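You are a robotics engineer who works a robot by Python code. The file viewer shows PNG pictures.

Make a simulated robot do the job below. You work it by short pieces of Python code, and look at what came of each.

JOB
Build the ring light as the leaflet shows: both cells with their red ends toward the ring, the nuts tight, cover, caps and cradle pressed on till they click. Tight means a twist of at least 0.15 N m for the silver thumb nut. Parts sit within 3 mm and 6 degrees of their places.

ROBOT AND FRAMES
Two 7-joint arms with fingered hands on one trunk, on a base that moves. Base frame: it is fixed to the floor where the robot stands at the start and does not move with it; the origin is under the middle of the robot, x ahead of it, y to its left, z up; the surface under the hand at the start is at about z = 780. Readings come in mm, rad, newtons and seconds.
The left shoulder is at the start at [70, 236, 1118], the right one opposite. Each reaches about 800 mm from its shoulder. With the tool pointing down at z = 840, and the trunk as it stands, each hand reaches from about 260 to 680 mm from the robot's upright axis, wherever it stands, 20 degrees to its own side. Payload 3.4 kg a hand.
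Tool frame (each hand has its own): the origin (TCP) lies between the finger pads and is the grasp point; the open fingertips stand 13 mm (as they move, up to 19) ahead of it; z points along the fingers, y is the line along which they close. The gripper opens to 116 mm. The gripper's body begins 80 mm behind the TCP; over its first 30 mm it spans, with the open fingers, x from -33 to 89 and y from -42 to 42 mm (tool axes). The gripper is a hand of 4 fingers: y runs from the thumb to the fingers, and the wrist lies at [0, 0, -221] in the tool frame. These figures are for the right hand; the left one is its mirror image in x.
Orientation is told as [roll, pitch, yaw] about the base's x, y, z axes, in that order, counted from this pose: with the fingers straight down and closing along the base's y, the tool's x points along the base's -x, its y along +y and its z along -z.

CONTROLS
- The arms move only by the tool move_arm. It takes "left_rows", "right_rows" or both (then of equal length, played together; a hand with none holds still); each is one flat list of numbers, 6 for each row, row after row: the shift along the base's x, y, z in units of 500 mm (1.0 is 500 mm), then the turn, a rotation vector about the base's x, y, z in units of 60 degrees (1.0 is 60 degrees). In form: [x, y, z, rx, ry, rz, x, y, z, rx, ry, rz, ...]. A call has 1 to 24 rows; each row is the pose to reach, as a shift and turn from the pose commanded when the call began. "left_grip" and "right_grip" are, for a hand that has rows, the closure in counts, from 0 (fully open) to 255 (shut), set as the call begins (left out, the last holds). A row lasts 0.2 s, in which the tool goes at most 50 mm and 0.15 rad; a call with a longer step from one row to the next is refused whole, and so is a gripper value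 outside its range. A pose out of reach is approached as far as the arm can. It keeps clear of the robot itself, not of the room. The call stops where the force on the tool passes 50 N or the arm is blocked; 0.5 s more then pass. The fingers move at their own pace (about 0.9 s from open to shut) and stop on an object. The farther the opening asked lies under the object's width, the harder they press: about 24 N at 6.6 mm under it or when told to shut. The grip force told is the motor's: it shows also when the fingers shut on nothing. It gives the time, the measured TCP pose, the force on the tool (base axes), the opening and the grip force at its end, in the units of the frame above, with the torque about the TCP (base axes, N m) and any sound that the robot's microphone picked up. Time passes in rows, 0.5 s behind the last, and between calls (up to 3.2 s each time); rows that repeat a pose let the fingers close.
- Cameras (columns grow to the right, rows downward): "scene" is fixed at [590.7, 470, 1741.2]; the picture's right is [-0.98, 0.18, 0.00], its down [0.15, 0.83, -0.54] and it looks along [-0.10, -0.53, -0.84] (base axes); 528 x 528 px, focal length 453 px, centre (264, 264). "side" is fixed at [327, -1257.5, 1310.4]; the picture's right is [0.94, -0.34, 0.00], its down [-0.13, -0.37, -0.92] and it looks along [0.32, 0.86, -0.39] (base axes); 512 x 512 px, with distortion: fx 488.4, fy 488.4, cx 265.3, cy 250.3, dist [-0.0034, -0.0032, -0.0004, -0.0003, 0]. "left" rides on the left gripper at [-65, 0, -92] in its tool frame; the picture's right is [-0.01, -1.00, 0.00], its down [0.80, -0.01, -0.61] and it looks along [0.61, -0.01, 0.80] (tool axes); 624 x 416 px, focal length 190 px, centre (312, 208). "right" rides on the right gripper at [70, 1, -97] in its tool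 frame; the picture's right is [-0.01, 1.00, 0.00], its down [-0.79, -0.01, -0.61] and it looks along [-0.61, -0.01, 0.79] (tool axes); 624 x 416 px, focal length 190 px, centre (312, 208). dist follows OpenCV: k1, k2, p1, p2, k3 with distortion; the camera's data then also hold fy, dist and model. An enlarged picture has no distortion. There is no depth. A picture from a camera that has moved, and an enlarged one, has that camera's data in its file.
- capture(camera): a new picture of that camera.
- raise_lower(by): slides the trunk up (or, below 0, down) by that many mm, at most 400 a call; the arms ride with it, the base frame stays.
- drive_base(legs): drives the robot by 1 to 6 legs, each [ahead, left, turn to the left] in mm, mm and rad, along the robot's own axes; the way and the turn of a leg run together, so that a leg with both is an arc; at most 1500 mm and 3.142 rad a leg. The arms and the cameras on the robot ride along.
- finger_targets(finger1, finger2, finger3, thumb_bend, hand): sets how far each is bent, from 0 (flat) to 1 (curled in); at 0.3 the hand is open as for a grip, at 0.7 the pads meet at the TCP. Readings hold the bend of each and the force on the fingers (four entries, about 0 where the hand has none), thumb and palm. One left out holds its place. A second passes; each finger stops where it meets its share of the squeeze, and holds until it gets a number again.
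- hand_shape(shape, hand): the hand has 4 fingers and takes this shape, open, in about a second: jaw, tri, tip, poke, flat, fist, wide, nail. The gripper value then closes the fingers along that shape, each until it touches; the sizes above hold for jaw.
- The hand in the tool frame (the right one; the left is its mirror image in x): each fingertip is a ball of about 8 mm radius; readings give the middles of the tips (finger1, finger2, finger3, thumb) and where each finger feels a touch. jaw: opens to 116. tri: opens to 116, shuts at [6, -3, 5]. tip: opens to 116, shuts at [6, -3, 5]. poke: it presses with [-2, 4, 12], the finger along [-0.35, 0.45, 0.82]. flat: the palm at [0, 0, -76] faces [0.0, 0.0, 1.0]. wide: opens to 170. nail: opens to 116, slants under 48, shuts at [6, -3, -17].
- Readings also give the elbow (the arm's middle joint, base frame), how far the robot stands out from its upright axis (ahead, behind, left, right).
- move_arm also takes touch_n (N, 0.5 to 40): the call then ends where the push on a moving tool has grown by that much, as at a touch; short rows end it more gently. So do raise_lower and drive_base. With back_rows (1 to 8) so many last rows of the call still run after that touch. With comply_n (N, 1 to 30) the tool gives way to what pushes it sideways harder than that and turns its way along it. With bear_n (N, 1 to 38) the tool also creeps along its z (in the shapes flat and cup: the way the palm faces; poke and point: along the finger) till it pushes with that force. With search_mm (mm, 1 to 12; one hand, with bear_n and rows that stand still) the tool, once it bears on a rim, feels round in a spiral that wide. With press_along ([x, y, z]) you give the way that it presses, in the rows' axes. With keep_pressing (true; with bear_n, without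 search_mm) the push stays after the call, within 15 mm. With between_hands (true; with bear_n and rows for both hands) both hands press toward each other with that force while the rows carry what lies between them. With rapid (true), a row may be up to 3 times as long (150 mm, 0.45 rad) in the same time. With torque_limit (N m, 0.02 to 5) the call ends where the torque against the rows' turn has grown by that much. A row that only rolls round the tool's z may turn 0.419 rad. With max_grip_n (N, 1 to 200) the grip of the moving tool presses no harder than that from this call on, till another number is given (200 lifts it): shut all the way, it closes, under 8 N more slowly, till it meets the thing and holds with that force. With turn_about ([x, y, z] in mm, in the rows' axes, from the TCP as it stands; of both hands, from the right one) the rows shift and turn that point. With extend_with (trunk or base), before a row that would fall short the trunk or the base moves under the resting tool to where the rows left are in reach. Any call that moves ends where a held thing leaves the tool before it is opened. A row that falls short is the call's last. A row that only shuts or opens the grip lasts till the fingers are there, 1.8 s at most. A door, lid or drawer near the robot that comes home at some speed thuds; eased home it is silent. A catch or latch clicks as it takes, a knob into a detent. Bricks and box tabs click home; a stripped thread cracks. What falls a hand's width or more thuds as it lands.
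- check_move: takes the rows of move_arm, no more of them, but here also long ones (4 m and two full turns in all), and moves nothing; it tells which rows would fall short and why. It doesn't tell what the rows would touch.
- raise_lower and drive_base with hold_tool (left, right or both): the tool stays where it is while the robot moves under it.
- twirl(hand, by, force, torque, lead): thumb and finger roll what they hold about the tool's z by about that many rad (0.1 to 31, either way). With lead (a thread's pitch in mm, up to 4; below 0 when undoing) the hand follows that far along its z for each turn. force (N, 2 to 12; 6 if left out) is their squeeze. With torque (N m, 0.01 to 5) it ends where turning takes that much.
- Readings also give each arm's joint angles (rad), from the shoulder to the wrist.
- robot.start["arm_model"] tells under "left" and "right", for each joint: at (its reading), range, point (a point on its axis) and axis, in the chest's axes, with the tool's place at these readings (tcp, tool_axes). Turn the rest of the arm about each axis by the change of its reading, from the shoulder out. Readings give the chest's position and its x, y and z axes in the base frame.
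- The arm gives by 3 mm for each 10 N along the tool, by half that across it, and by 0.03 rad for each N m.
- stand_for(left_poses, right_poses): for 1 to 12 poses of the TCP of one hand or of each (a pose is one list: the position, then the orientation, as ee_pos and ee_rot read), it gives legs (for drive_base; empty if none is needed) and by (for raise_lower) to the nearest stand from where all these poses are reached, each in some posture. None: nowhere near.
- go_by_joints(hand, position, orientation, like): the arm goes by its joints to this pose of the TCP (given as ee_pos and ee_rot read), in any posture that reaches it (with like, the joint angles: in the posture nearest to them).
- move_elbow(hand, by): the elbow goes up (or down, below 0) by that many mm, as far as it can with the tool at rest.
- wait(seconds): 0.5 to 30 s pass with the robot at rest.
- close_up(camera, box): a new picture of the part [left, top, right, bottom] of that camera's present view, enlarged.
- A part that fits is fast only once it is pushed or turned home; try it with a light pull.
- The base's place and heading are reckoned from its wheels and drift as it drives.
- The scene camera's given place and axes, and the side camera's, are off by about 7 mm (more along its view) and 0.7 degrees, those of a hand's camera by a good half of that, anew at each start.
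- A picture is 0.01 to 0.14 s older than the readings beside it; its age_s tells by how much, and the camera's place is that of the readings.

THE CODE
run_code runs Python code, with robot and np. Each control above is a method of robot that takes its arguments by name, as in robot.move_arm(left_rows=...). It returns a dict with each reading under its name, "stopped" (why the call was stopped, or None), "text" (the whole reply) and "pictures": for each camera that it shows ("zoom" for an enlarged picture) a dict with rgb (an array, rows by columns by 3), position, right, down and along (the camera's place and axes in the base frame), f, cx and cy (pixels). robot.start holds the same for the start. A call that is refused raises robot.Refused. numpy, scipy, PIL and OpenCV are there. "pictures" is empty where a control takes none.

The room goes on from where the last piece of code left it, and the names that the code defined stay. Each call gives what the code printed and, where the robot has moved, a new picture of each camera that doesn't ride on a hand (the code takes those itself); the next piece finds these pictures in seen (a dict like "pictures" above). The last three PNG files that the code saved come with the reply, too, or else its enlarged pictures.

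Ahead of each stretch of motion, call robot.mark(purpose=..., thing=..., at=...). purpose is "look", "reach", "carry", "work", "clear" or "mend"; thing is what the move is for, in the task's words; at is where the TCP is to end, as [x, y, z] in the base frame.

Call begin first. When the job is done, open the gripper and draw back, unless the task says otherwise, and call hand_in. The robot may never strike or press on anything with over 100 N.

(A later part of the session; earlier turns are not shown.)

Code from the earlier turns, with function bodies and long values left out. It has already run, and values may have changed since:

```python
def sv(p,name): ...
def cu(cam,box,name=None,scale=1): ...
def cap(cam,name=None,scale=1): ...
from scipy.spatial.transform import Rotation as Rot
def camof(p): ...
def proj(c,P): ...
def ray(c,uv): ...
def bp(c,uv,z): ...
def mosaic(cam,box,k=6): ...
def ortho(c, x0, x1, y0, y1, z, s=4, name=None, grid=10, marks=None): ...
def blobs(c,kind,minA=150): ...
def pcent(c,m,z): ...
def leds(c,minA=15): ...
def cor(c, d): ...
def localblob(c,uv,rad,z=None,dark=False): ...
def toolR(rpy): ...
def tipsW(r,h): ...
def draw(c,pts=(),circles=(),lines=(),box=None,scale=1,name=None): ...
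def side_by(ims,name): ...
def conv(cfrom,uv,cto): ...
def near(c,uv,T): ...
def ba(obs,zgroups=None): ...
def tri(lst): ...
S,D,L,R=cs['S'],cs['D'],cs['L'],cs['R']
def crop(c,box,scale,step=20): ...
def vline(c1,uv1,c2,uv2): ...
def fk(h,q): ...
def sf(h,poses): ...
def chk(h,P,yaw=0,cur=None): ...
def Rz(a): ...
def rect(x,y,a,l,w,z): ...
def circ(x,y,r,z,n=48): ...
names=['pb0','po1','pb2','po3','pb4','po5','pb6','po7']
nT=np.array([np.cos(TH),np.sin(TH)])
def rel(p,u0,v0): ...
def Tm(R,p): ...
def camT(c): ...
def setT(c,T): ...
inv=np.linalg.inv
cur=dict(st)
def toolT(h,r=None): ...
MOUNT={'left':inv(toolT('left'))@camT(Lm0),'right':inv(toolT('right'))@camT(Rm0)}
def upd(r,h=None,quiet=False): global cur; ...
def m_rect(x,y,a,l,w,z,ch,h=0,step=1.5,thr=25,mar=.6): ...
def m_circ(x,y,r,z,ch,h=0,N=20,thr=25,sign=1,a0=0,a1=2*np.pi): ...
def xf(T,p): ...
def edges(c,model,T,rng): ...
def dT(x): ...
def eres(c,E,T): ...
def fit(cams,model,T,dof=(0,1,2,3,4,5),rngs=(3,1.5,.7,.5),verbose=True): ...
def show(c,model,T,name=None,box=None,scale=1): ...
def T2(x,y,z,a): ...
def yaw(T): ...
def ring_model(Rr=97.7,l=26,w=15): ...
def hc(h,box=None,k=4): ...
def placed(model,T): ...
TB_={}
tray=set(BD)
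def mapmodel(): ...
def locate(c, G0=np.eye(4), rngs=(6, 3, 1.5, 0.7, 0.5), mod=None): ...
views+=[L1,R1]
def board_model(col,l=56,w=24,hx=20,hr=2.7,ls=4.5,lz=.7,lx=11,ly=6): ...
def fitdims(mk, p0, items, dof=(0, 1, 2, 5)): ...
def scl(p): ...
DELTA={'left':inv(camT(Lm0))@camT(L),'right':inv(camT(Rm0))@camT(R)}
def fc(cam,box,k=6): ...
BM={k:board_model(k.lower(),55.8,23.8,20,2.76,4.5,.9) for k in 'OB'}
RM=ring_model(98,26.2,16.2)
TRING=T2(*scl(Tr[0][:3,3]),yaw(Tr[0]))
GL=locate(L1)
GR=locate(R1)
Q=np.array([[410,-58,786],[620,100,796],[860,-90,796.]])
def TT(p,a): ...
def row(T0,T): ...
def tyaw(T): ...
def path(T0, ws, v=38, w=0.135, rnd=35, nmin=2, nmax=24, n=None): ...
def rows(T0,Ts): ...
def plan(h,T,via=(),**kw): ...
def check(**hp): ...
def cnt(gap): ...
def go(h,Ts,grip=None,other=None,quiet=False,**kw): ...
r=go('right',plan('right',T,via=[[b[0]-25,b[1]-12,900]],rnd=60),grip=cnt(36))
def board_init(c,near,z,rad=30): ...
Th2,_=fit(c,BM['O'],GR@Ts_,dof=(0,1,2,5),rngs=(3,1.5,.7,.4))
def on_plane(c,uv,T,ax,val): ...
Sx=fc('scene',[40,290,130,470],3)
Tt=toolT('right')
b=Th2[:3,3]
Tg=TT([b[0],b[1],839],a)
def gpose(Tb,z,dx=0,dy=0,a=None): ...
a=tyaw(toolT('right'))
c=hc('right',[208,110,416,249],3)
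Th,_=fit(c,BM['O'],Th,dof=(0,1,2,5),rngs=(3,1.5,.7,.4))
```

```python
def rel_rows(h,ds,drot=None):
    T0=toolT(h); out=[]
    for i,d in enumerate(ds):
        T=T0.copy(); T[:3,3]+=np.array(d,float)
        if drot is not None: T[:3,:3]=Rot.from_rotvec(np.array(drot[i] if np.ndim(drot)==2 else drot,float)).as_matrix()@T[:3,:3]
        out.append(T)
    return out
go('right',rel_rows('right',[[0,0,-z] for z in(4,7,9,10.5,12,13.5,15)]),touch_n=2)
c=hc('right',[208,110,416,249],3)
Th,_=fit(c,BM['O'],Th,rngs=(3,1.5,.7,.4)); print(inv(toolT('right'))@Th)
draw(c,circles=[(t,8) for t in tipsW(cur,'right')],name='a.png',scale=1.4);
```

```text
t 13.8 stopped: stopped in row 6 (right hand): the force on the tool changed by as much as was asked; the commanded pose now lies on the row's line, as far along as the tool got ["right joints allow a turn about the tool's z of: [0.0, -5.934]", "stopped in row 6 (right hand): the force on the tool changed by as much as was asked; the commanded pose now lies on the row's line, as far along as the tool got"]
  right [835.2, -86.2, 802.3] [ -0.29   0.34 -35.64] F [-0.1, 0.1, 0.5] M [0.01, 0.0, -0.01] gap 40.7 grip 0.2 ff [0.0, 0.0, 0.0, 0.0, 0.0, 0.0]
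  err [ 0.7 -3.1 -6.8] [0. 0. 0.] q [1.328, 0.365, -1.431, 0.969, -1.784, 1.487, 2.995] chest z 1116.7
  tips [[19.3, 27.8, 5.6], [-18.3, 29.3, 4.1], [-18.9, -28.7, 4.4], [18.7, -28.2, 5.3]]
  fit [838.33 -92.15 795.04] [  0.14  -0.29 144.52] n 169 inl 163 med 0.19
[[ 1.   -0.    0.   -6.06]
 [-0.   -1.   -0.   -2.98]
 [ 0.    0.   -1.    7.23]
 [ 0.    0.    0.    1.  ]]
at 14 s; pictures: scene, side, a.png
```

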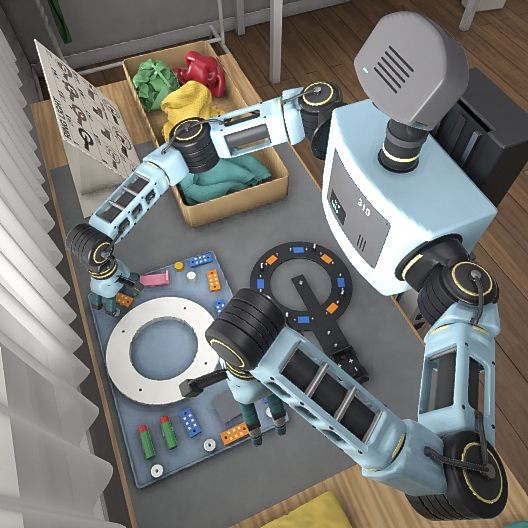

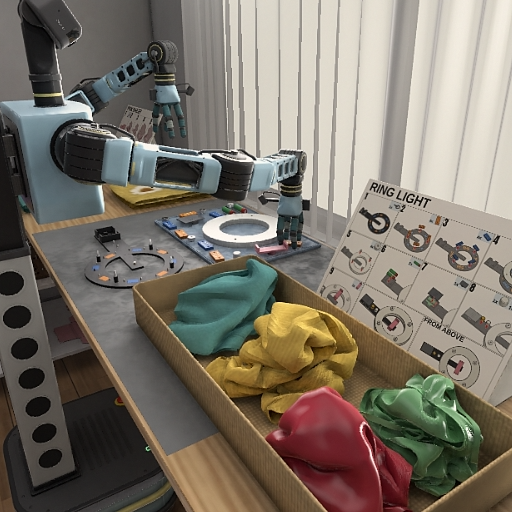

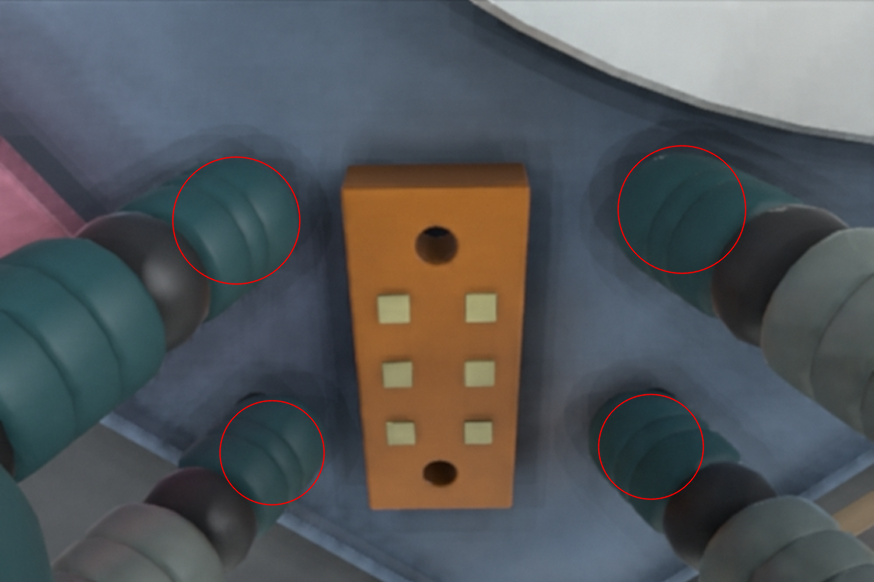

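```python
for v in views+[c]:
    if 'tool' in v: print(v['h'],v['t'],(inv(v['tool'])@v['rep'])[:3,3],np.degrees(Rot.from_matrix((inv(MOUNT[v['h']])@inv(v['tool'])@v['rep'])[:3,:3]).as_rotvec()))
for q in ([1.354, 0.396, -1.422, 1.007, -1.778, 1.513, 3.002],[1.34, 0.374, -1.426, 0.977, -1.778, 1.503, 2.997],[1.328, 0.365, -1.431, 0.969, -1.784, 1.487, 2.995]):
    t,Rr,_,_=fk('right',q); print(Rz(.21)@t+[223.8,-52.4,1116.7])
print(r['text'] if 0 else cur['text'])
HE={h:MOUNT[h]@DELTA[h] for h in MOUNT}
print(HE['right']@inv(camT(c))@Th)
```

```text
left 4.1 [-65.7    0.63 -91.66] [-0.03 -0.12  0.1 ]
right 4.1 [ 70.02   0.96 -96.29] [ 0.01 -0.17  0.07]
right 6.6 [ 69.31  -1.27 -97.1 ] [ 0.14  0.01 -0.  ]
right 13.8 [ 69.8   -0.89 -95.58] [-0.01 -0.07 -0.11]
[838.27 -92.85 822.67]
[836.33 -88.87 812.82]
[835.32 -86.16 804.9 ]
t: 13.8
left_ee_pos: [580.8, 265.7, 1067.9]
left_ee_rot: [0.001, 0.002, 0.21]
left_contact_force: [0.8, 0.2, -0.4]
left_moment: [0.05, 0.0, 0.03]
left_finger_gap: 116.0
left_gripper_force: 0.2
left_shape: nail
left_bend: [0.3, 0.3, 0.3, 0.3]
left_finger forces: [0.0, 0.1, 0.0, 0.0, 0.1, 0.0]
left_fingertips: [[-19.0, 66.5, 4.9], [18.8, 66.4, 4.8], [19.0, -66.7, 4.4], [-19.1, -66.6, 4.7]]
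left_joint angles: [1.717, 0.972, -1.192, 1.883, -1.319, 2.014, -0.586]
left_elbow: [361.9, 434.1, 1152.1]
right_ee_pos: [835.2, -86.2, 802.3]
right_ee_rot: [-0.005, 0.006, -0.622]
right_contact_force: [-0.1, 0.1, 0.5]
right_moment: [0.01, 0.0, -0.01]
right_finger_gap: 40.7
right_gripper_force: 0.2
right_shape: jaw
right_bend: [0.56, 0.56, 0.56, 0.56]
right_finger forces: [0.0, 0.0, 0.0, 0.0, 0.0, 0.0]
right_fingertips: [[19.3, 27.8, 5.6], [-18.3, 29.3, 4.1], [-18.9, -28.7, 4.4], [18.7, -28.2, 5.3]]
right_joint angles: [1.328, 0.365, -1.431, 0.969, -1.784, 1.487, 2.995]
right_elbow: [604.7, -287.2, 1055.2]
right joints allow a turn about the tool's z of: [0.0, -5.934]
trunk travel left (down, up): [-624.0, 316.0]
robot x, y, heading: [224.3, -54.3, 0.213]
stands out: [662.0, 263.0, 520.0, 376.0]
chest position: [222.1, -52.2, 1116.7]
chest axes: [[0.9782, 0.2076, -0.0032], [-0.2076, 0.9782, -0.0005], [0.003, 0.0011, 1.0]]
stopped in row 6 (right hand): the force on the tool changed by as much as was asked; the commanded pose now lies on the row's line, as far along as the tool got
[[ 1.   -0.    0.   -5.63]
 [-0.   -1.   -0.   -3.5 ]
 [ 0.    0.   -1.    6.31]
 [ 0.    0.    0.    1.  ]]
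at 14 s; pictures: none, as the robot has not moved
```

```python
def intool(c,T): return HE[c['h']]@inv(camT(c))@T
def fromtool(c,T): return camT(c)@inv(HE[c['h']])@T
d=toolT('right')[:3,:3]@[-2,-2.5,0]; d[2]=0
go('right',rel_rows('right',[d*.5,d,d]),bear_n=3)
go('right',rel_rows('right',[[0,0,0]]*3),grip=255,max_grip_n=10)
c=hc('right',[208,110,416,249],3)
Th,_=fit(c,BM['O'],Th,rngs=(4,2,.7,.4)); X=intool(c,Th); print(X[:3,3],np.degrees(Rot.from_matrix(X[:3,:3]@np.diag([1,-1,-1])).as_rotvec()))
draw(c,circles=[(xf(fromtool(c,np.eye(4)),np.array(t)),8) for t in cur['right_fingertips']],name='a.png',scale=1.4); print(cur['text'].split('right_fingertips')[1][:600])
cu('side',[270,215,320,265],'b.png',1.5);
```

```text
t 15.1 stopped: None ["right joints allow a turn about the tool's z of: [0.0, -5.934]"]
  right [837.5, -88.5, 801.7] [ -0.17   0.34 -35.47] F [-1.2, 1.3, 3.5] M [0.01, -0.04, 0.03] gap 41.2 grip 0.0 ff [0.6, 2.1, 0.3, 0.0, 0.8, 0.0]
  err [-2.13 -0.9   0.6 ] [-0.09  0.07 -0.17] q [1.326, 0.372, -1.429, 0.965, -1.782, 1.484, 2.988] chest z 1116.0
  tips [[19.3, 27.8, 5.6], [-18.3, 29.3, 4.1], [-18.9, -28.7, 4.4], [18.7, -28.2, 5.3]]
t 16.5 stopped: None ["right joints allow a turn about the tool's z of: [0.0, -5.934]"]
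  right [836.4, -90.1, 802.0] [  0.     0.23 -35.64] F [0.6, 0.6, 4.9] M [0.09, 0.05, 0.01] gap 19.1 grip 10.1 ff [10.1, 5.5, 5.5, 0.0, 8.0, 0.0]
  err [ 1.1  1.6 -0.3] [-0.07  0.19  0.17] q [1.326, 0.375, -1.429, 0.974, -1.785, 1.482, 2.991] chest z 1116.0
  tips [[19.1, 19.5, 5.1], [-19.0, 19.2, 4.1], [-19.2, -17.1, 3.8], [18.8, -17.0, 4.4]]
  fit [839.69 -90.8  795.7 ] [ -0.3   -0.08 144.29] n 152 inl 146 med 0.34
[-2.62  0.02  6.45] [-0.31 -0.02  0.13]
: [[19.1, 19.5, 5.1], [-19.0, 19.2, 4.1], [-19.2, -17.1, 3.8], [18.8, -17.0, 4.4]]
right_touch: [[17.9, 15.2, 7.7], [-18.9, 12.8, 4.6], [-19.7, -11.7, 5.7], [18.1, -11.6, 7.0]]
right_joint angles: [1.326, 0.375, -1.429, 0.974, -1.785, 1.482, 2.991]
right_elbow: [604.3, -289.1, 1056.9]
right joints allow a turn about the tool's z of: [0.0, -5.934]
trunk travel left (down, up): [-624.0, 316.0]
robot x, y, heading: [224.3, -54.3, 0.213]
stands out: [658.0, 263.0, 520.0, 378.0]
chest position: [222.7, -51.7, 1116.0]
chest axes: [[0.9782, 0.2075, -0.0026], [-0.2075, 0.9782, -0.0007], [0.0024, 0.001
at 16 s; pictures: scene, side, a.png, b.png
```

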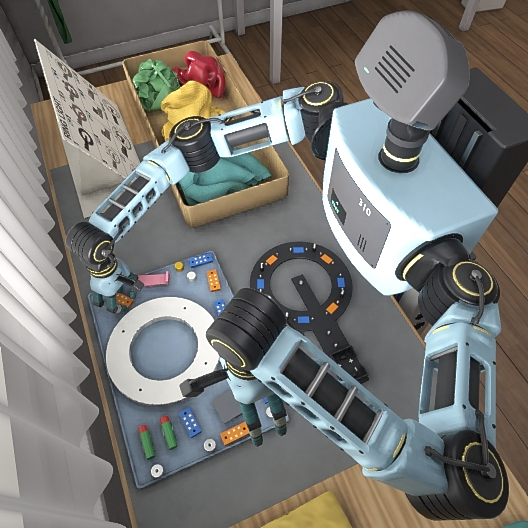

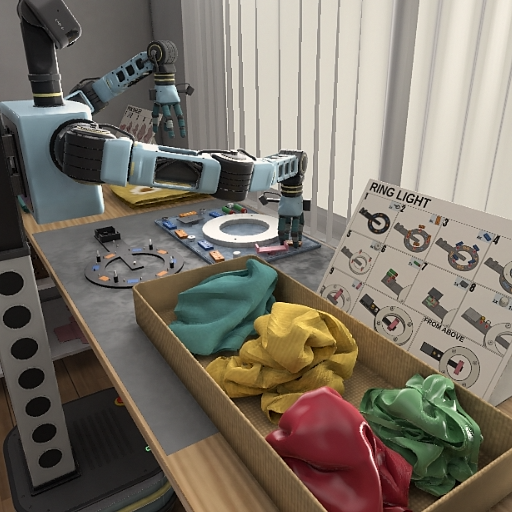

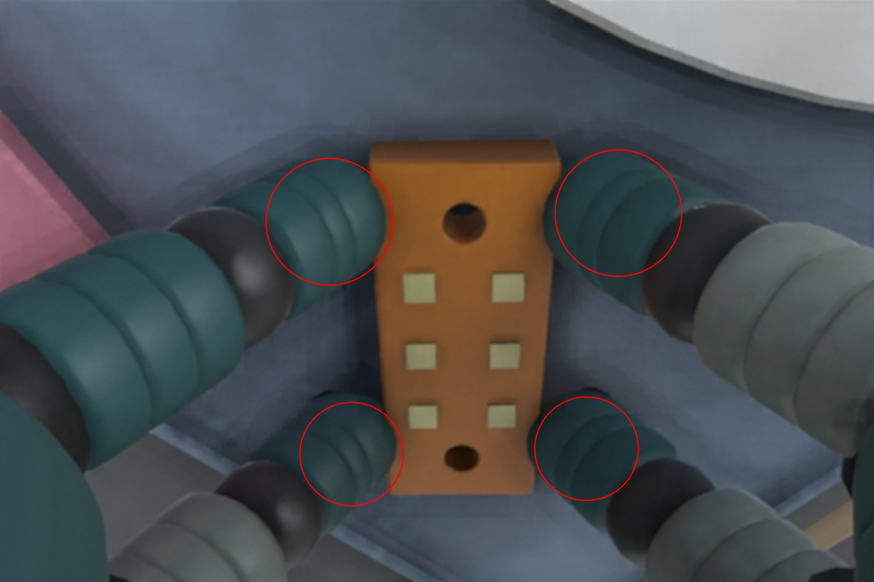

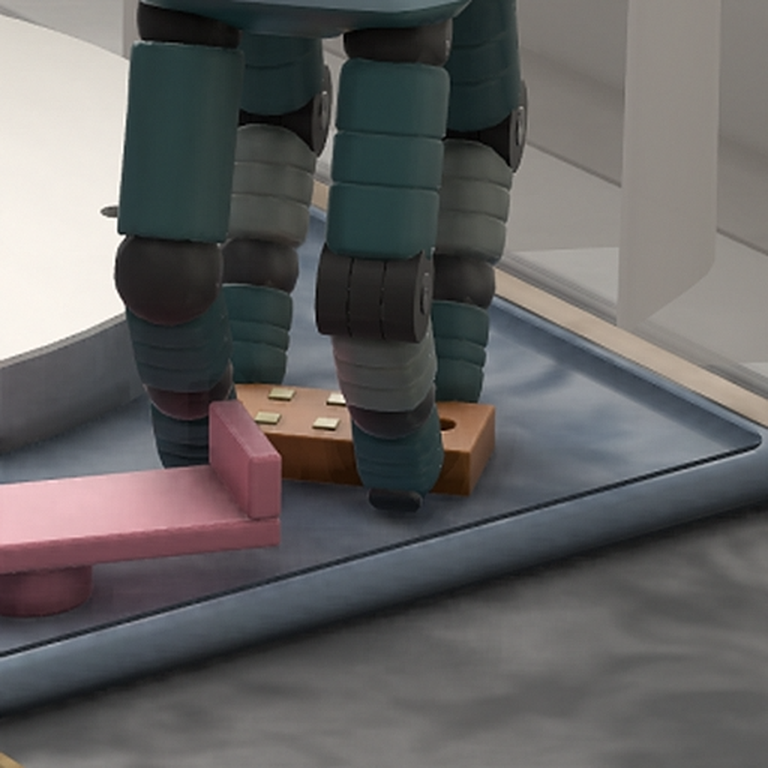

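```python
robot.mark(purpose='carry',thing='orange LED board',at=[466,-138,802])
go('right',rel_rows('right',[[0,0,z] for z in(4,12,22,34,44)]))
def held(h,model,X0,box=(208,110,416,249),k=3,name=None,rngs=(3,1.5,.7,.4)):
    c=hc(h,box,k); Th,_=fit(c,model,fromtool(c,X0),rngs=rngs); X=intool(c,Th)
    print('  in tool',X[:3,3],np.degrees(Rot.from_matrix(X[:3,:3]@np.diag([1,-1,-1])).as_rotvec()))
    if name: show(c,model,Th,name,scale=1.4)
    return X,c
X,c=held('right',BM['O'],X,name='a.png')
```

```text
t 18.1 stopped: None ["right joints allow a turn about the tool's z of: [0.0, -5.934]"]
  right [836.4, -89.4, 843.2] [ -0.06   0.17 -35.58] F [0.2, -0.3, -0.1] M [0.0, -0.03, 0.01] gap 19.8 grip 10.0 ff [10.1, 9.1, 9.0, 0.1, 10.1, 0.0]
  err [ 0.  -0.7  2.8] [ 0.08  0.01 -0.06] q [1.388, 0.4, -1.405, 1.03, -1.761, 1.562, 3.016] chest z 1116.9
  tips [[18.6, 18.7, 5.0], [-19.1, 18.4, 3.7], [-19.2, -17.1, 3.8], [18.8, -15.7, 4.0]]
  fit [840.74 -90.27 835.46] [  0.58   0.48 144.15] n 149 inl 144 med 0.27
  in tool [-3.01  0.18  6.97] [ 0.4  -0.75  0.37]
at 18 s; pictures: scene, side, a.png
```

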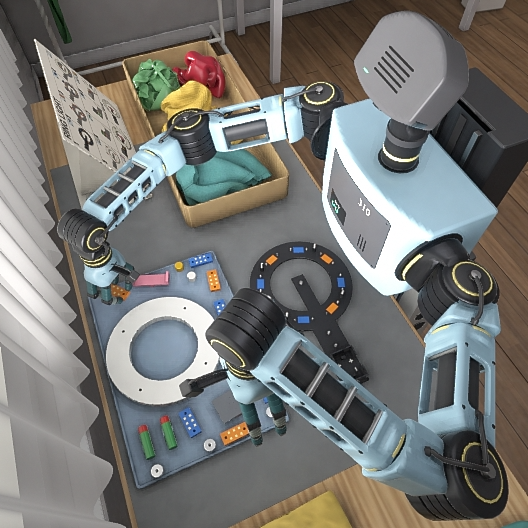

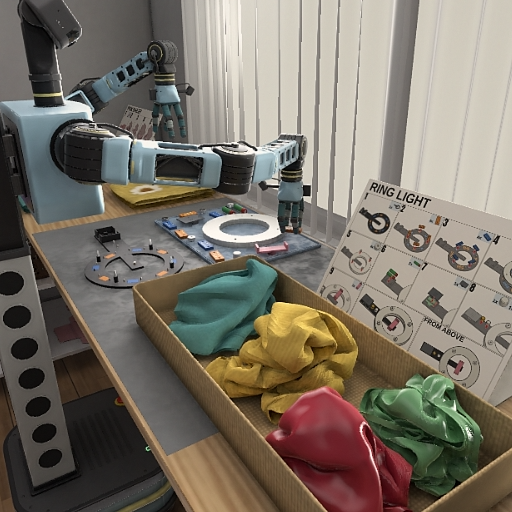

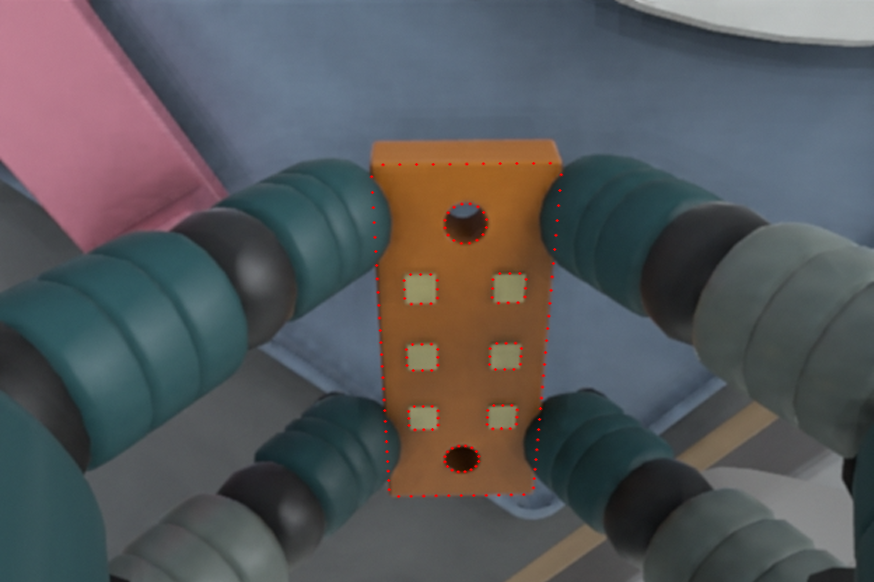

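```python
def slot(n,Tr=None):
    k=names.index(n); a=-np.pi/8-k*np.pi/4
    return (TRING if Tr is None else Tr)@T2(98*np.cos(a),98*np.sin(a),0,a+np.pi/2)
for n,ys in (('po3',(35.4,215.4)),('po1',(125.4,)),('po5',(125.4,))):
    s=slot(n)
    for y in ys:
        dy=np.radians(y)-tyaw(toolT('right'))
        pl=plan('right',TT([s[0,3],s[1,3],835],np.radians(y)),dyaw=dy,n=12); print(n,y,end=' '); check(right=pl+[TT([s[0,3],s[1,3],798],np.radians(y))])
# what it would be like with the trunk 200 up: same as aiming 200 lower
for n,y in (('po3',35.4),('po5',125.4),('po1',125.4)):
  for up in(100,150,200,240):
    s=slot(n); dy=np.radians(y)-tyaw(toolT('right'))
    pl=plan('right',TT([s[0,3],s[1,3],850-up],np.radians(y)),dyaw=dy,n=12,via=[[620,-110,860-up]]); print(n,y,up,end=' '); check(right=pl+[TT([s[0,3],s[1,3],798-up],np.radians(y))])
```

```text
po3 35.4 [13] ['right hand would fall short: row 10, 11, 12, 13 (row 10: joint 4 at its end (1 is at the shoulder); short by 14.0 mm and 0.035 rad; the last pose is in reach with the trunk moved by 50.0 mm; with extend_with the robot looks for a place from which the rows are in reach)']
po3 215.4 [13] ['right hand would fall short: row 9, 10, 11, 12, 13 (row 9: joint 6, 7 at its end (1 is at the shoulder); short by 22.0 mm and 3.403 rad; the last pose is in reach with the trunk moved by 50.0 mm; with extend_with the robot looks for a place from which the rows are in reach)']
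po1 125.4 [13] ['every row is in reach']
po5 125.4 [13] ['right hand would fall short: row 8, 9, 10, 11, 12, 13 (row 8: joint 4 at its end (1 is at the shoulder); short by 14.0 mm and 0.07 rad; the last pose is in reach with the trunk moved by 100.0 mm; with extend_with the robot looks for a place from which the rows are in reach)']
po3 35.4 100 [13] ['every row is in reach']
po3 35.4 150 [13] ['every row is in reach']
po3 35.4 200 [13] ['every row is in reach']
po3 35.4 240 [13] ['every row is in reach']
po5 125.4 100 [13] ['right hand would fall short: row 9, 10, 11, 12, 13 (row 9: joint 4 at its end (1 is at the shoulder); short by 10.0 mm and 0.052 rad; another posture of the arm reaches the last pose; with extend_with the robot looks for a place from which the rows are in reach)']
po5 125.4 150 [13] ["right hand would fall short: row 11, 12 (row 11: the arm would meet the robot's body; short by 29.0 mm and 0.14 rad; another posture of the arm reaches the last pose; with extend_with the robot looks for a place from which the rows are in reach)"]
po5 125.4 200 [13] ['every row is in reach']
po5 125.4 240 [13] ['every row is in reach']
po1 125.4 100 [13] ['every row is in reach']
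po1 125.4 150 [13] ['every row is in reach']
po1 125.4 200 [13] ['every row is in reach']
po1 125.4 240 [13] ['every row is in reach']
at 18 s; pictures: scene, side
```

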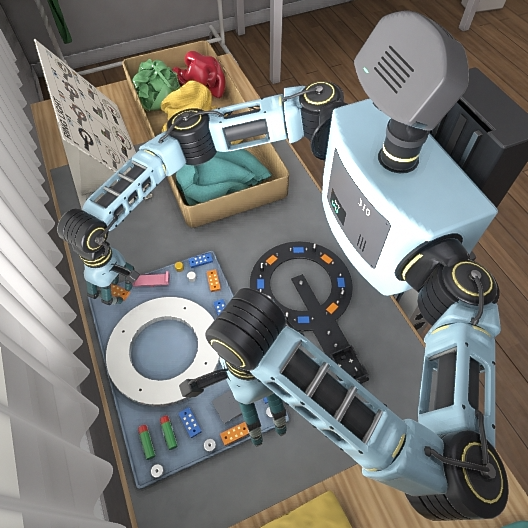

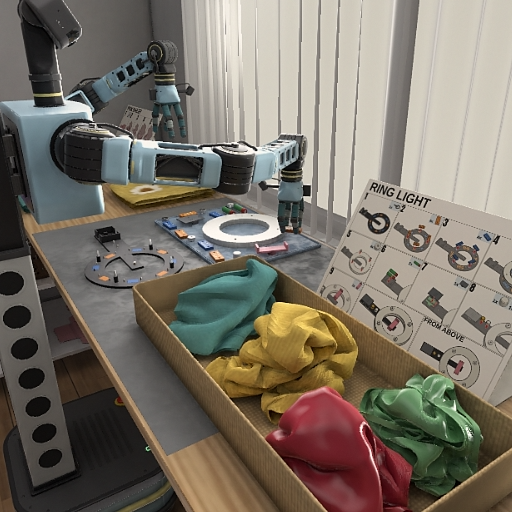

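```python
G={'right':GR,'left':GL}
upd(robot.raise_lower(by=210))
upd(robot.hand_shape(shape='jaw',hand='left'),quiet=True)
FL=np.diag([1.,-1,-1,1])
def flipnear(T,a):
    # the same place turned by 180 degrees if that is nearer to tool yaw a (tool x = part x)
    return T if np.cos(yaw(T)-(a+np.pi))>0 else T@T2(0,0,0,np.pi)
def tool_for(Tpart,X,level=True):
    T=Tpart@inv(X)
    if level:
        R=TT([0,0,0],tyaw(T))[:3,:3]; T=Tm(R,Tpart[:3,3]-R@X[:3,3])
    return T
s=flipnear(G['right']@slot('po3'),np.radians(35)); Tg=tool_for(s@T2(0,0,8+13,0),X); print(Tg[:3,3])
pr=plan('right',Tg,via=[[Tg[0,3]+20,Tg[1,3]+3,885],[Tg[0,3],Tg[1,3],850]],rnd=60,rwin=(0,.8))
bl=G['left']@TB_['O4']; pl=plan('left',TT([bl[0,3],bl[1,3],850],yaw(bl)),n=len(pr))
check(right=pr,left=pl)
```

```text
t 21.3 stopped: None []
  left [580.0, 265.6, 1276.3] [ 0.06  0.11 12.03] F [-0.3, 0.7, 0.9] M [0.02, 0.03, -0.03] gap 116.0 grip 0.1 ff [0.1, 0.0, 0.1, 0.0, 0.0, 0.0]
  right [836.6, -88.9, 1051.6] [ -0.06   0.17 -35.58] F [0.1, 0.1, -1.0] M [-0.01, 0.01, 0.02] gap 19.8 grip 10.1 ff [10.2, 8.4, 8.1, 0.0, 10.5, 0.0]
[ 464.54 -139.15  812.37]
[15, 15] ['every row is in reach']
at 22 s; pictures: scene, side
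```

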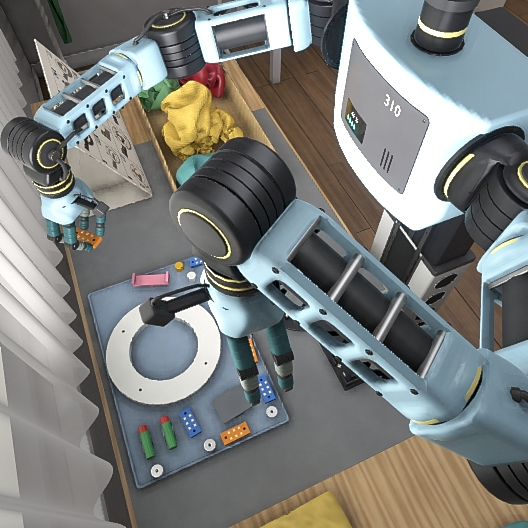

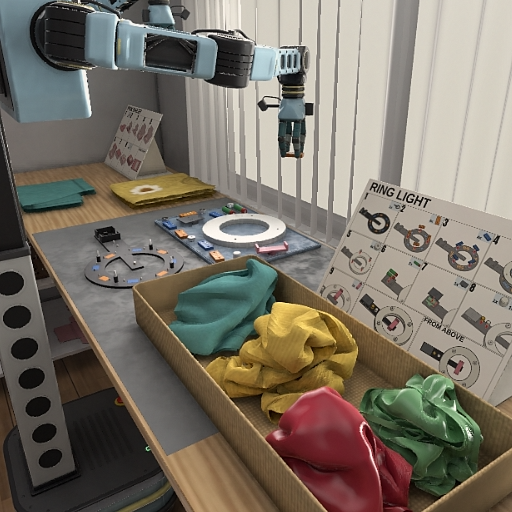

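```python
X,c=held('right',BM['O'],X)
go('right',pr,other=('left',pl,cnt(38))); print(cur['left_fingertips'])
c=hc('right',[104,0,520,277],3)
Th,_=fit(c,BM['O'],fromtool(c,X),rngs=(3,1.5,.7,.4)); X=intool(c,Th); print(X[:3,3])
Tr,E=fit(c,RM,G['right']@TRING,rngs=(4,2,1,.5,.4))
show(c,placed(RM,Tr)+placed(BM['O'],Th),np.eye(4),'a.png')
def relerr(Ta,Tb_):
    Z=inv(Ta)@Tb_; print('  rel',Z[:3,3],np.degrees(Rot.from_matrix(Z[:3,:3]).as_rotvec())); return Z
Z=relerr(flipnear(slot('po3',Tr),tyaw(toolT('right'))),Th)
```

```text
fit [ 839.61  -90.5  1045.4 ] [  0.4    0.17 143.99] n 149 inl 146 med 0.29
  in tool [-2.93  0.16  6.95] [ 0.24 -0.42  0.54]
t 26.3 stopped: None ["left joints allow a turn about the tool's z of: [2.269, -3.84]", "right joints allow a turn about the tool's z of: [0.698, -6.283]"]
  left [619.3, 259.5, 850.0] [-0.11 -0.23 14.73] F [0.5, -0.2, -1.1] M [0.03, 0.0, 0.01] gap 38.2 grip 0.0 ff [0.0, 0.1, 0.1, 0.0, 0.1, 0.0]
  right [463.7, -141.0, 812.3] [ 0.17  0.06 35.7 ] F [0.0, 0.3, -0.6] M [0.0, -0.01, 0.01] gap 19.5 grip 9.7 ff [9.7, 7.7, 7.4, 0.0, 10.0, 0.1]
  err [0.84 1.85 0.07] [-0.11 -0.15 -0.11] q [0.836, 0.773, -1.96, 2.084, -2.56, 1.173, 2.8] chest z 1325.8
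  tips [[18.9, 17.2, 3.8], [-19.1, 18.4, 3.7], [-19.2, -17.1, 3.8], [18.8, -15.7, 4.0]]
[[-18.8, 28.2, 5.3], [18.7, 27.8, 5.4], [19.2, -28.4, 5.4], [-18.7, -27.4, 5.3]]
  fit [ 464.91 -137.21  805.58] [   0.46    0.27 -144.72] n 148 inl 143 med 0.28
[-3.08 -0.09  7.54]
  fit [409.74 -57.43 784.03] [ -0.09   0.01 102.71] n 102 inl 101 med 0.09
  rel [ 0.9  -1.   21.48] [0.42 0.19 0.06]
at 26 s; pictures: scene, side, a.png
```

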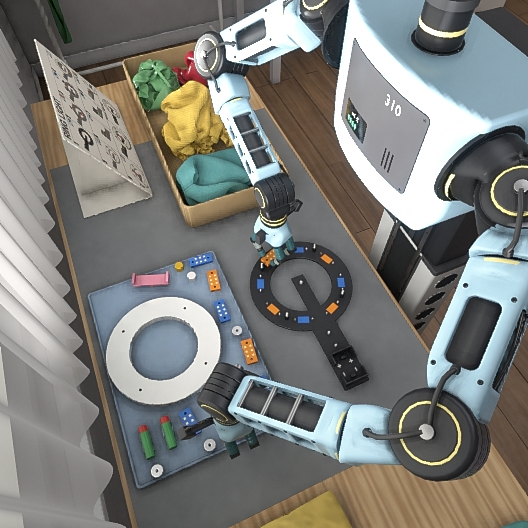

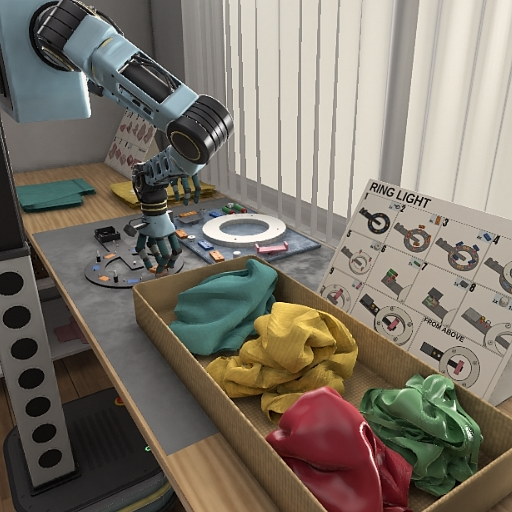

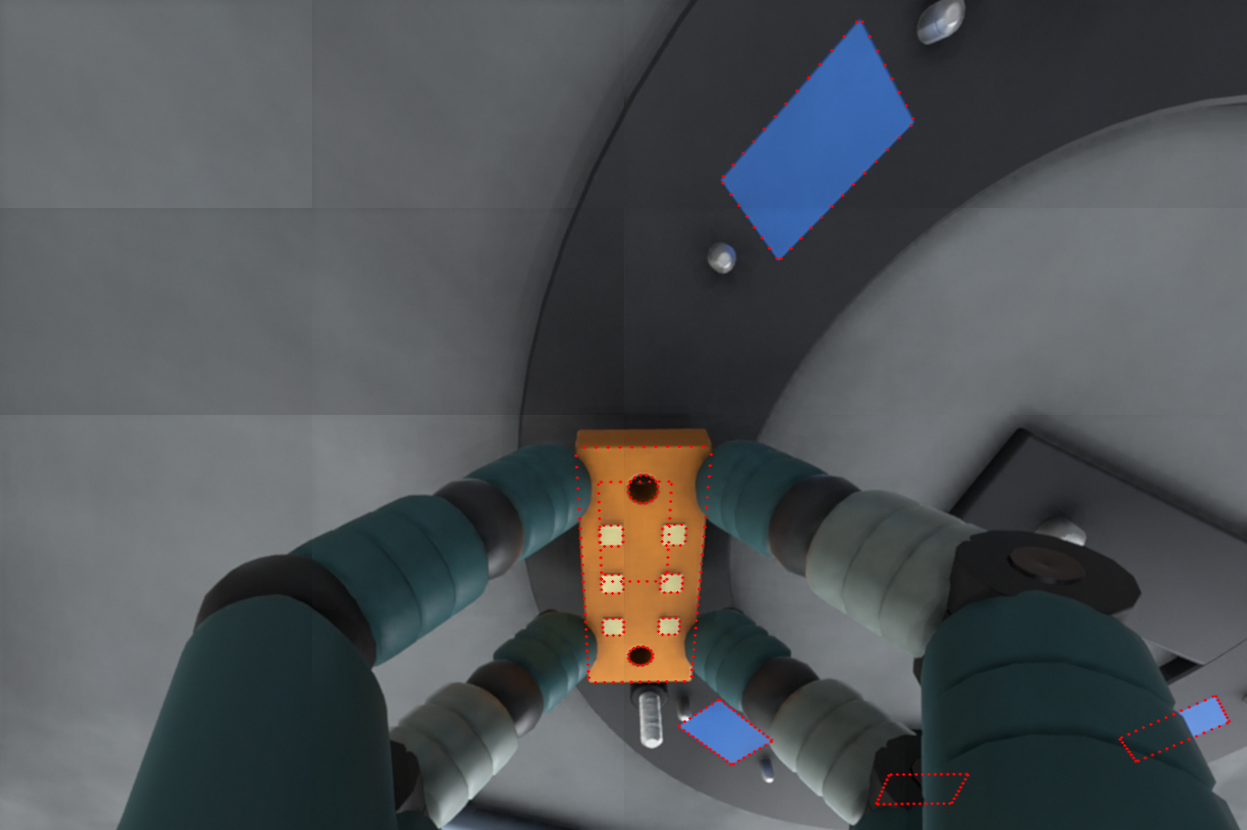

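```python
def corr_to(h,Tpart,Ttarget,tilt=False):
    # shift and turn (about the TCP, base axes) that bring the part to the target; both from one picture
    Rr=Ttarget[:3,:3]@Tpart[:3,:3].T; rv=Rot.from_matrix(Rr).as_rotvec()
    if not tilt: rv[:2]=0
    tcp=fromtool(c,np.eye(4))[:3,3]; Rr=Rot.from_rotvec(rv).as_matrix()
    d=Ttarget[:3,3]-(tcp+Rr@(Tpart[:3,3]-tcp)); return d,rv
def look_ring(h,n,col,box=(156,0,468,277)):
    global c,X,Th,Tr,Sl,Z
    c=hc(h,box,3)
    Th,_=fit(c,BM[col],fromtool(c,X),rngs=(2,1,.5,.4),verbose=False); X=intool(c,Th)
    Tr,E=fit(c,ringmodel(),G[h]@TRING,rngs=(4,2,1,.5,.4)); c['G']=Tr@inv(TRING); views.append(c)
    Sl=flipnear(slot(n,Tr),tyaw(toolT(h))); print('  in tool',X[:3,3]); Z=relerr(Sl,Th)
    show(c,placed(ringmodel(),Tr)+placed(BM[col],Th),np.eye(4),'a.png')
done={}
def ringmodel():
    m=[g for g,n in zip(RM,names) if n not in done]
    for n,T in done.items(): m+=placed(BM[n[1].upper()],T)
    return m
Sl=flipnear(slot('po3',Tr),tyaw(toolT('right')))
d,rv=corr_to('right',Th,Sl@T2(0,0,15.7,0)); print(d,rv)
robot.mark(purpose='carry',thing='orange LED board',at=[464,-139,799])
go('right',rel_rows('right',[d*[.7,.7,.5],d],rv))
look_ring('right','po3','O')
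```

```text
[ 1.32 -0.29 -5.78] [ 0.  0. -0.]
t 27.2 stopped: None ["right joints allow a turn about the tool's z of: [0.698, -6.283]"]
  right [465.5, -142.3, 809.1] [ 0.17  0.06 35.7 ] F [-0.3, 0.0, 0.0] M [0.0, -0.03, -0.03] gap 19.2 grip 9.7 ff [9.6, 7.5, 7.1, 0.0, 10.0, 0.0]
  err [-0.48  1.01 -2.58] [-0.    0.   -0.06] q [0.829, 0.768, -1.96, 2.065, -2.562, 1.159, 2.793] chest z 1325.8
  tips [[18.9, 17.2, 3.8], [-19.1, 18.4, 3.7], [-19.2, -17.1, 3.8], [18.8, -15.7, 4.0]]
  fit [409.84 -58.95 784.33] [ -0.17   0.1  102.64] n 80 inl 78 med 0.08
  in tool [-3.   -0.11  7.42]
  rel [ 0.05  0.08 16.88] [0.14 0.03 0.09]
at 27 s; pictures: scene, side, a.png
```

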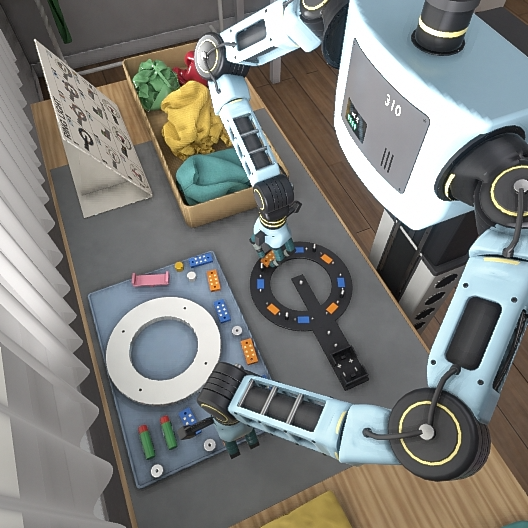

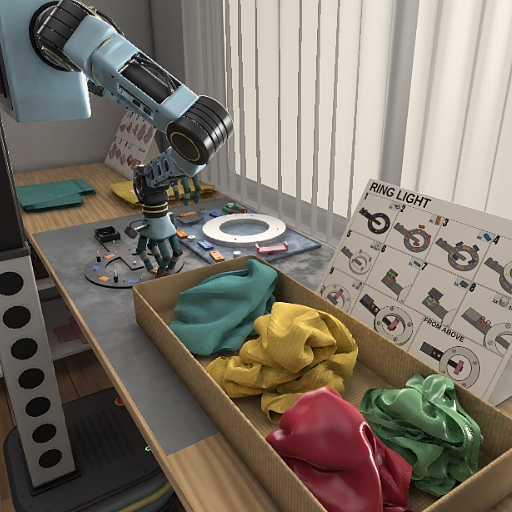

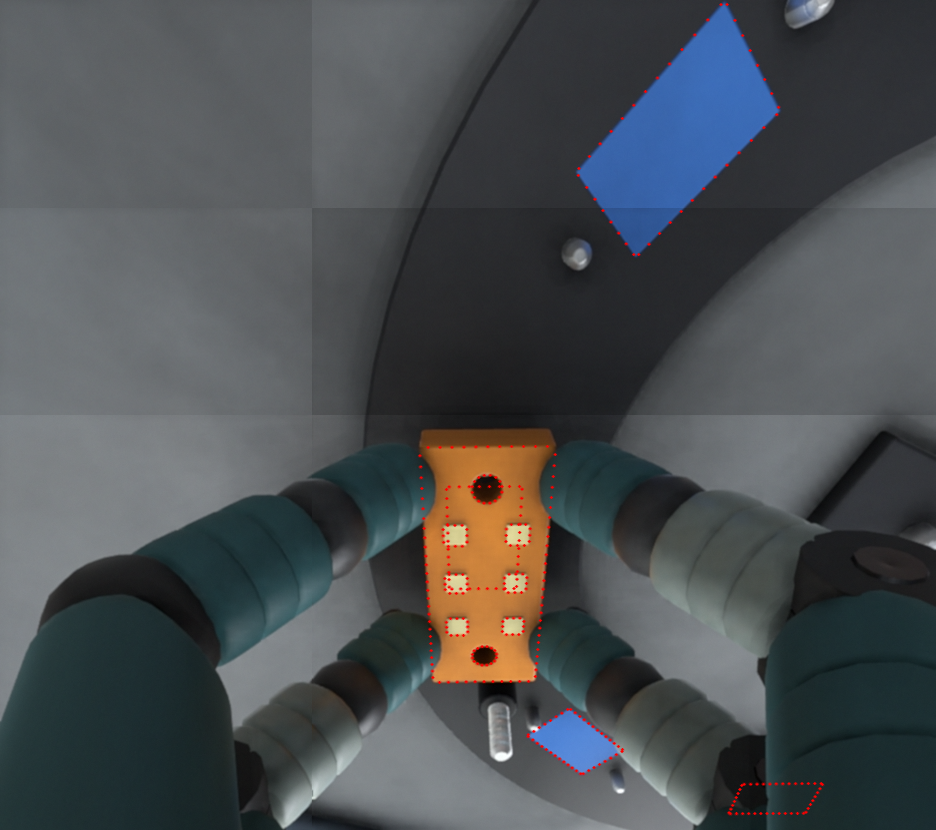

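```python
go('right',rel_rows('right',[[0,0,-z] for z in(3,5.5,7.5,9.5,11,12.5)]),touch_n=4)
look_ring('right','po3','O')
```

```text
t 28.8 stopped: stopped in row 5 (right hand): the force on the tool changed by as much as was asked; the commanded pose now lies on the row's line, as far along as the tool got ["right joints allow a turn about the tool's z of: [0.698, -6.283]", "stopped in row 5 (right hand): the force on the tool changed by as much as was asked; the commanded pose now lies on the row's line, as far along as the tool got"]
  right [464.5, -140.3, 801.5] [ 0.17  0.06 35.7 ] F [0.1, -1.8, 0.5] M [0.0, 0.01, -0.03] gap 19.3 grip 9.9 ff [9.2, 7.2, 7.7, 0.0, 10.3, 0.0]
  err [ 1.  -2.  -4.9] [0. 0. 0.] q [0.813, 0.752, -1.957, 2.035, -2.569, 1.148, 2.791] chest z 1325.7
  tips [[18.9, 17.2, 3.8], [-19.1, 18.4, 3.7], [-19.7, -17.0, 5.3], [18.8, -15.7, 4.0]]
  fit [409.05 -58.32 784.62] [ -0.22  -0.1  102.78] n 83 inl 79 med 0.08
  in tool [-2.9  -0.37  7.5 ]
  rel [-0.5  -0.59  9.08] [-0.16 -0.22 -0.07]
at 29 s; pictures: scene, side, a.png
```

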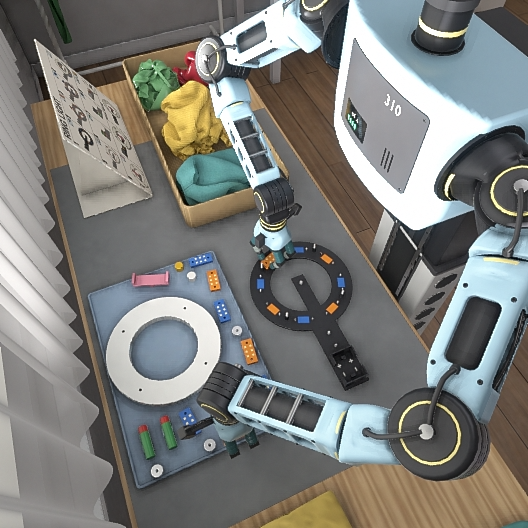

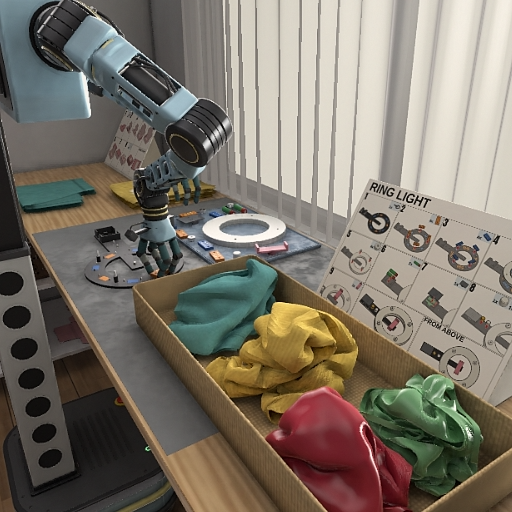

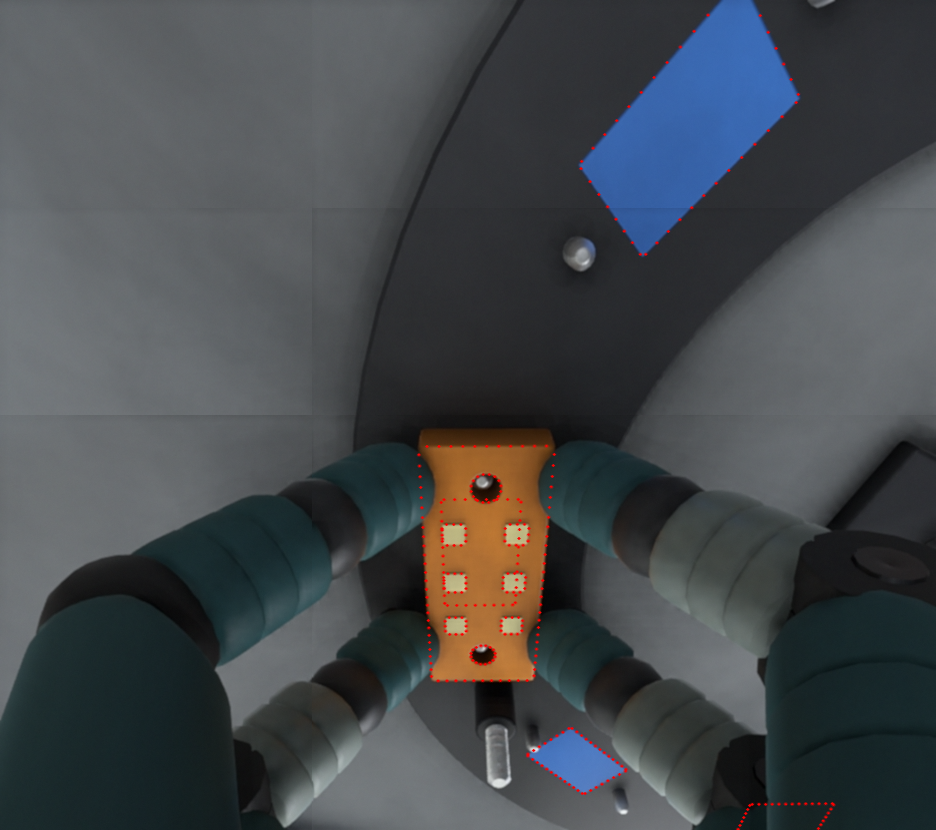

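```python
done['po3']=inv(TRING)@slot('po3')@T2(0,0,8,0); tray.discard('O2')
G['right']=Tr@inv(TRING); G['right']=T2(0,0,0,yaw(G['right'])); G['right'][:3,3]=Tr[:3,3]-G['right'][:3,:3]@TRING[:3,3]
print(xf(G['right'],Q)-Q)
def leave(h,T,up=850,via2=None,**kw):
    p0=toolT(h)[:3,3]; via=[[p0[0],p0[1],up+12]]+([] if via2 is None else via2)+[[T[0,3],T[1,3],max(up+12,T[2,3]+15)]]
    kw.setdefault('rwin',(.2,.85)); pl=plan(h,T,via=via,rnd=30,**kw)
    return rel_rows(h,[[0,0,1.5]])+pl
robot.mark(purpose='clear',thing='orange LED board',at=[464,-140,850])
b=G['right']@TB_['O1']; Tg=gpose(b,822,0,0,yaw(b)); pl=leave('right',Tg); check(right=pl)
robot.mark(purpose='reach',thing='orange LED board',at=[float(b[0,3]),float(b[1,3]),802])
go('right',pl,grip=cnt(33))
def look_board(h,k,box=(156,40,468,260)):
    global c,Th,Xb
    c=hc(h,box,3); Th,E=fit(c,BM[k[0]],flipnear(G[h]@TB_[k],tyaw(toolT(h))),rngs=(5,3,1.5,.7,.4)); Xb=intool(c,Th)
    print('  in tool',Xb[:3,3],np.degrees(Rot.from_matrix(Xb[:3,:3]@np.diag([1,-1,-1])).as_rotvec()))
    show(c,BM[k[0]],Th,'a.png')
    o=ortho(c,Th[0,3]-50,Th[0,3]+50,Th[1,3]-50,Th[1,3]+50,Th[2,3]-6,7,'b.png',10)
look_board('right','O1')
p=fc('scene',[250,235,338,323]); _=fit(p,BM['O'],TRING@done['po3'],dof=(0,1,5),rngs=(2,1,.5)); print(inv(slot('po3'))@_[0])
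```

```text
[[ 0.01 -0.   -0.27]
 [ 0.41 -0.53 -0.27]
 [-0.08 -1.14 -0.27]]
[13] ['every row is in reach']
t 31.9 stopped: None ["right joints allow a turn about the tool's z of: [1.745, -4.538]"]
  right [618.3, -99.8, 821.1] [ 0.   -0.06 93.51] F [0.0, 1.1, 0.3] M [0.0, 0.02, 0.01] gap 33.0 grip 0.0 ff [0.0, 0.0, 0.0, 0.0, 0.0, 0.0]
  err [-1.24 -1.52  0.9 ] [-0.06 -0.   -0.17] q [1.138, 0.588, -1.957, 1.674, -2.066, 1.023, 1.45] chest z 1325.7
  tips [[18.6, 24.8, 4.5], [-19.3, 24.8, 5.1], [-19.3, -25.2, 4.5], [19.1, -25.4, 4.7]]
  fit [ 616.26 -102.51  794.58] [ -0.03  -0.29 -86.76] n 169 inl 169 med 0.15
  in tool [ 0.81 -0.45 27.14] [-0.15  0.41  0.04]
  fit [ 465.11 -138.69  792.89] [ 0.   0.  35.5] n 139 inl 139 med 0.15
[[ 1.   -0.    0.   -0.9 ]
 [ 0.    1.    0.    0.01]
 [ 0.    0.    1.    8.  ]
 [ 0.    0.    0.    1.  ]]
at 32 s; pictures: scene, side, a.png, b.png
```

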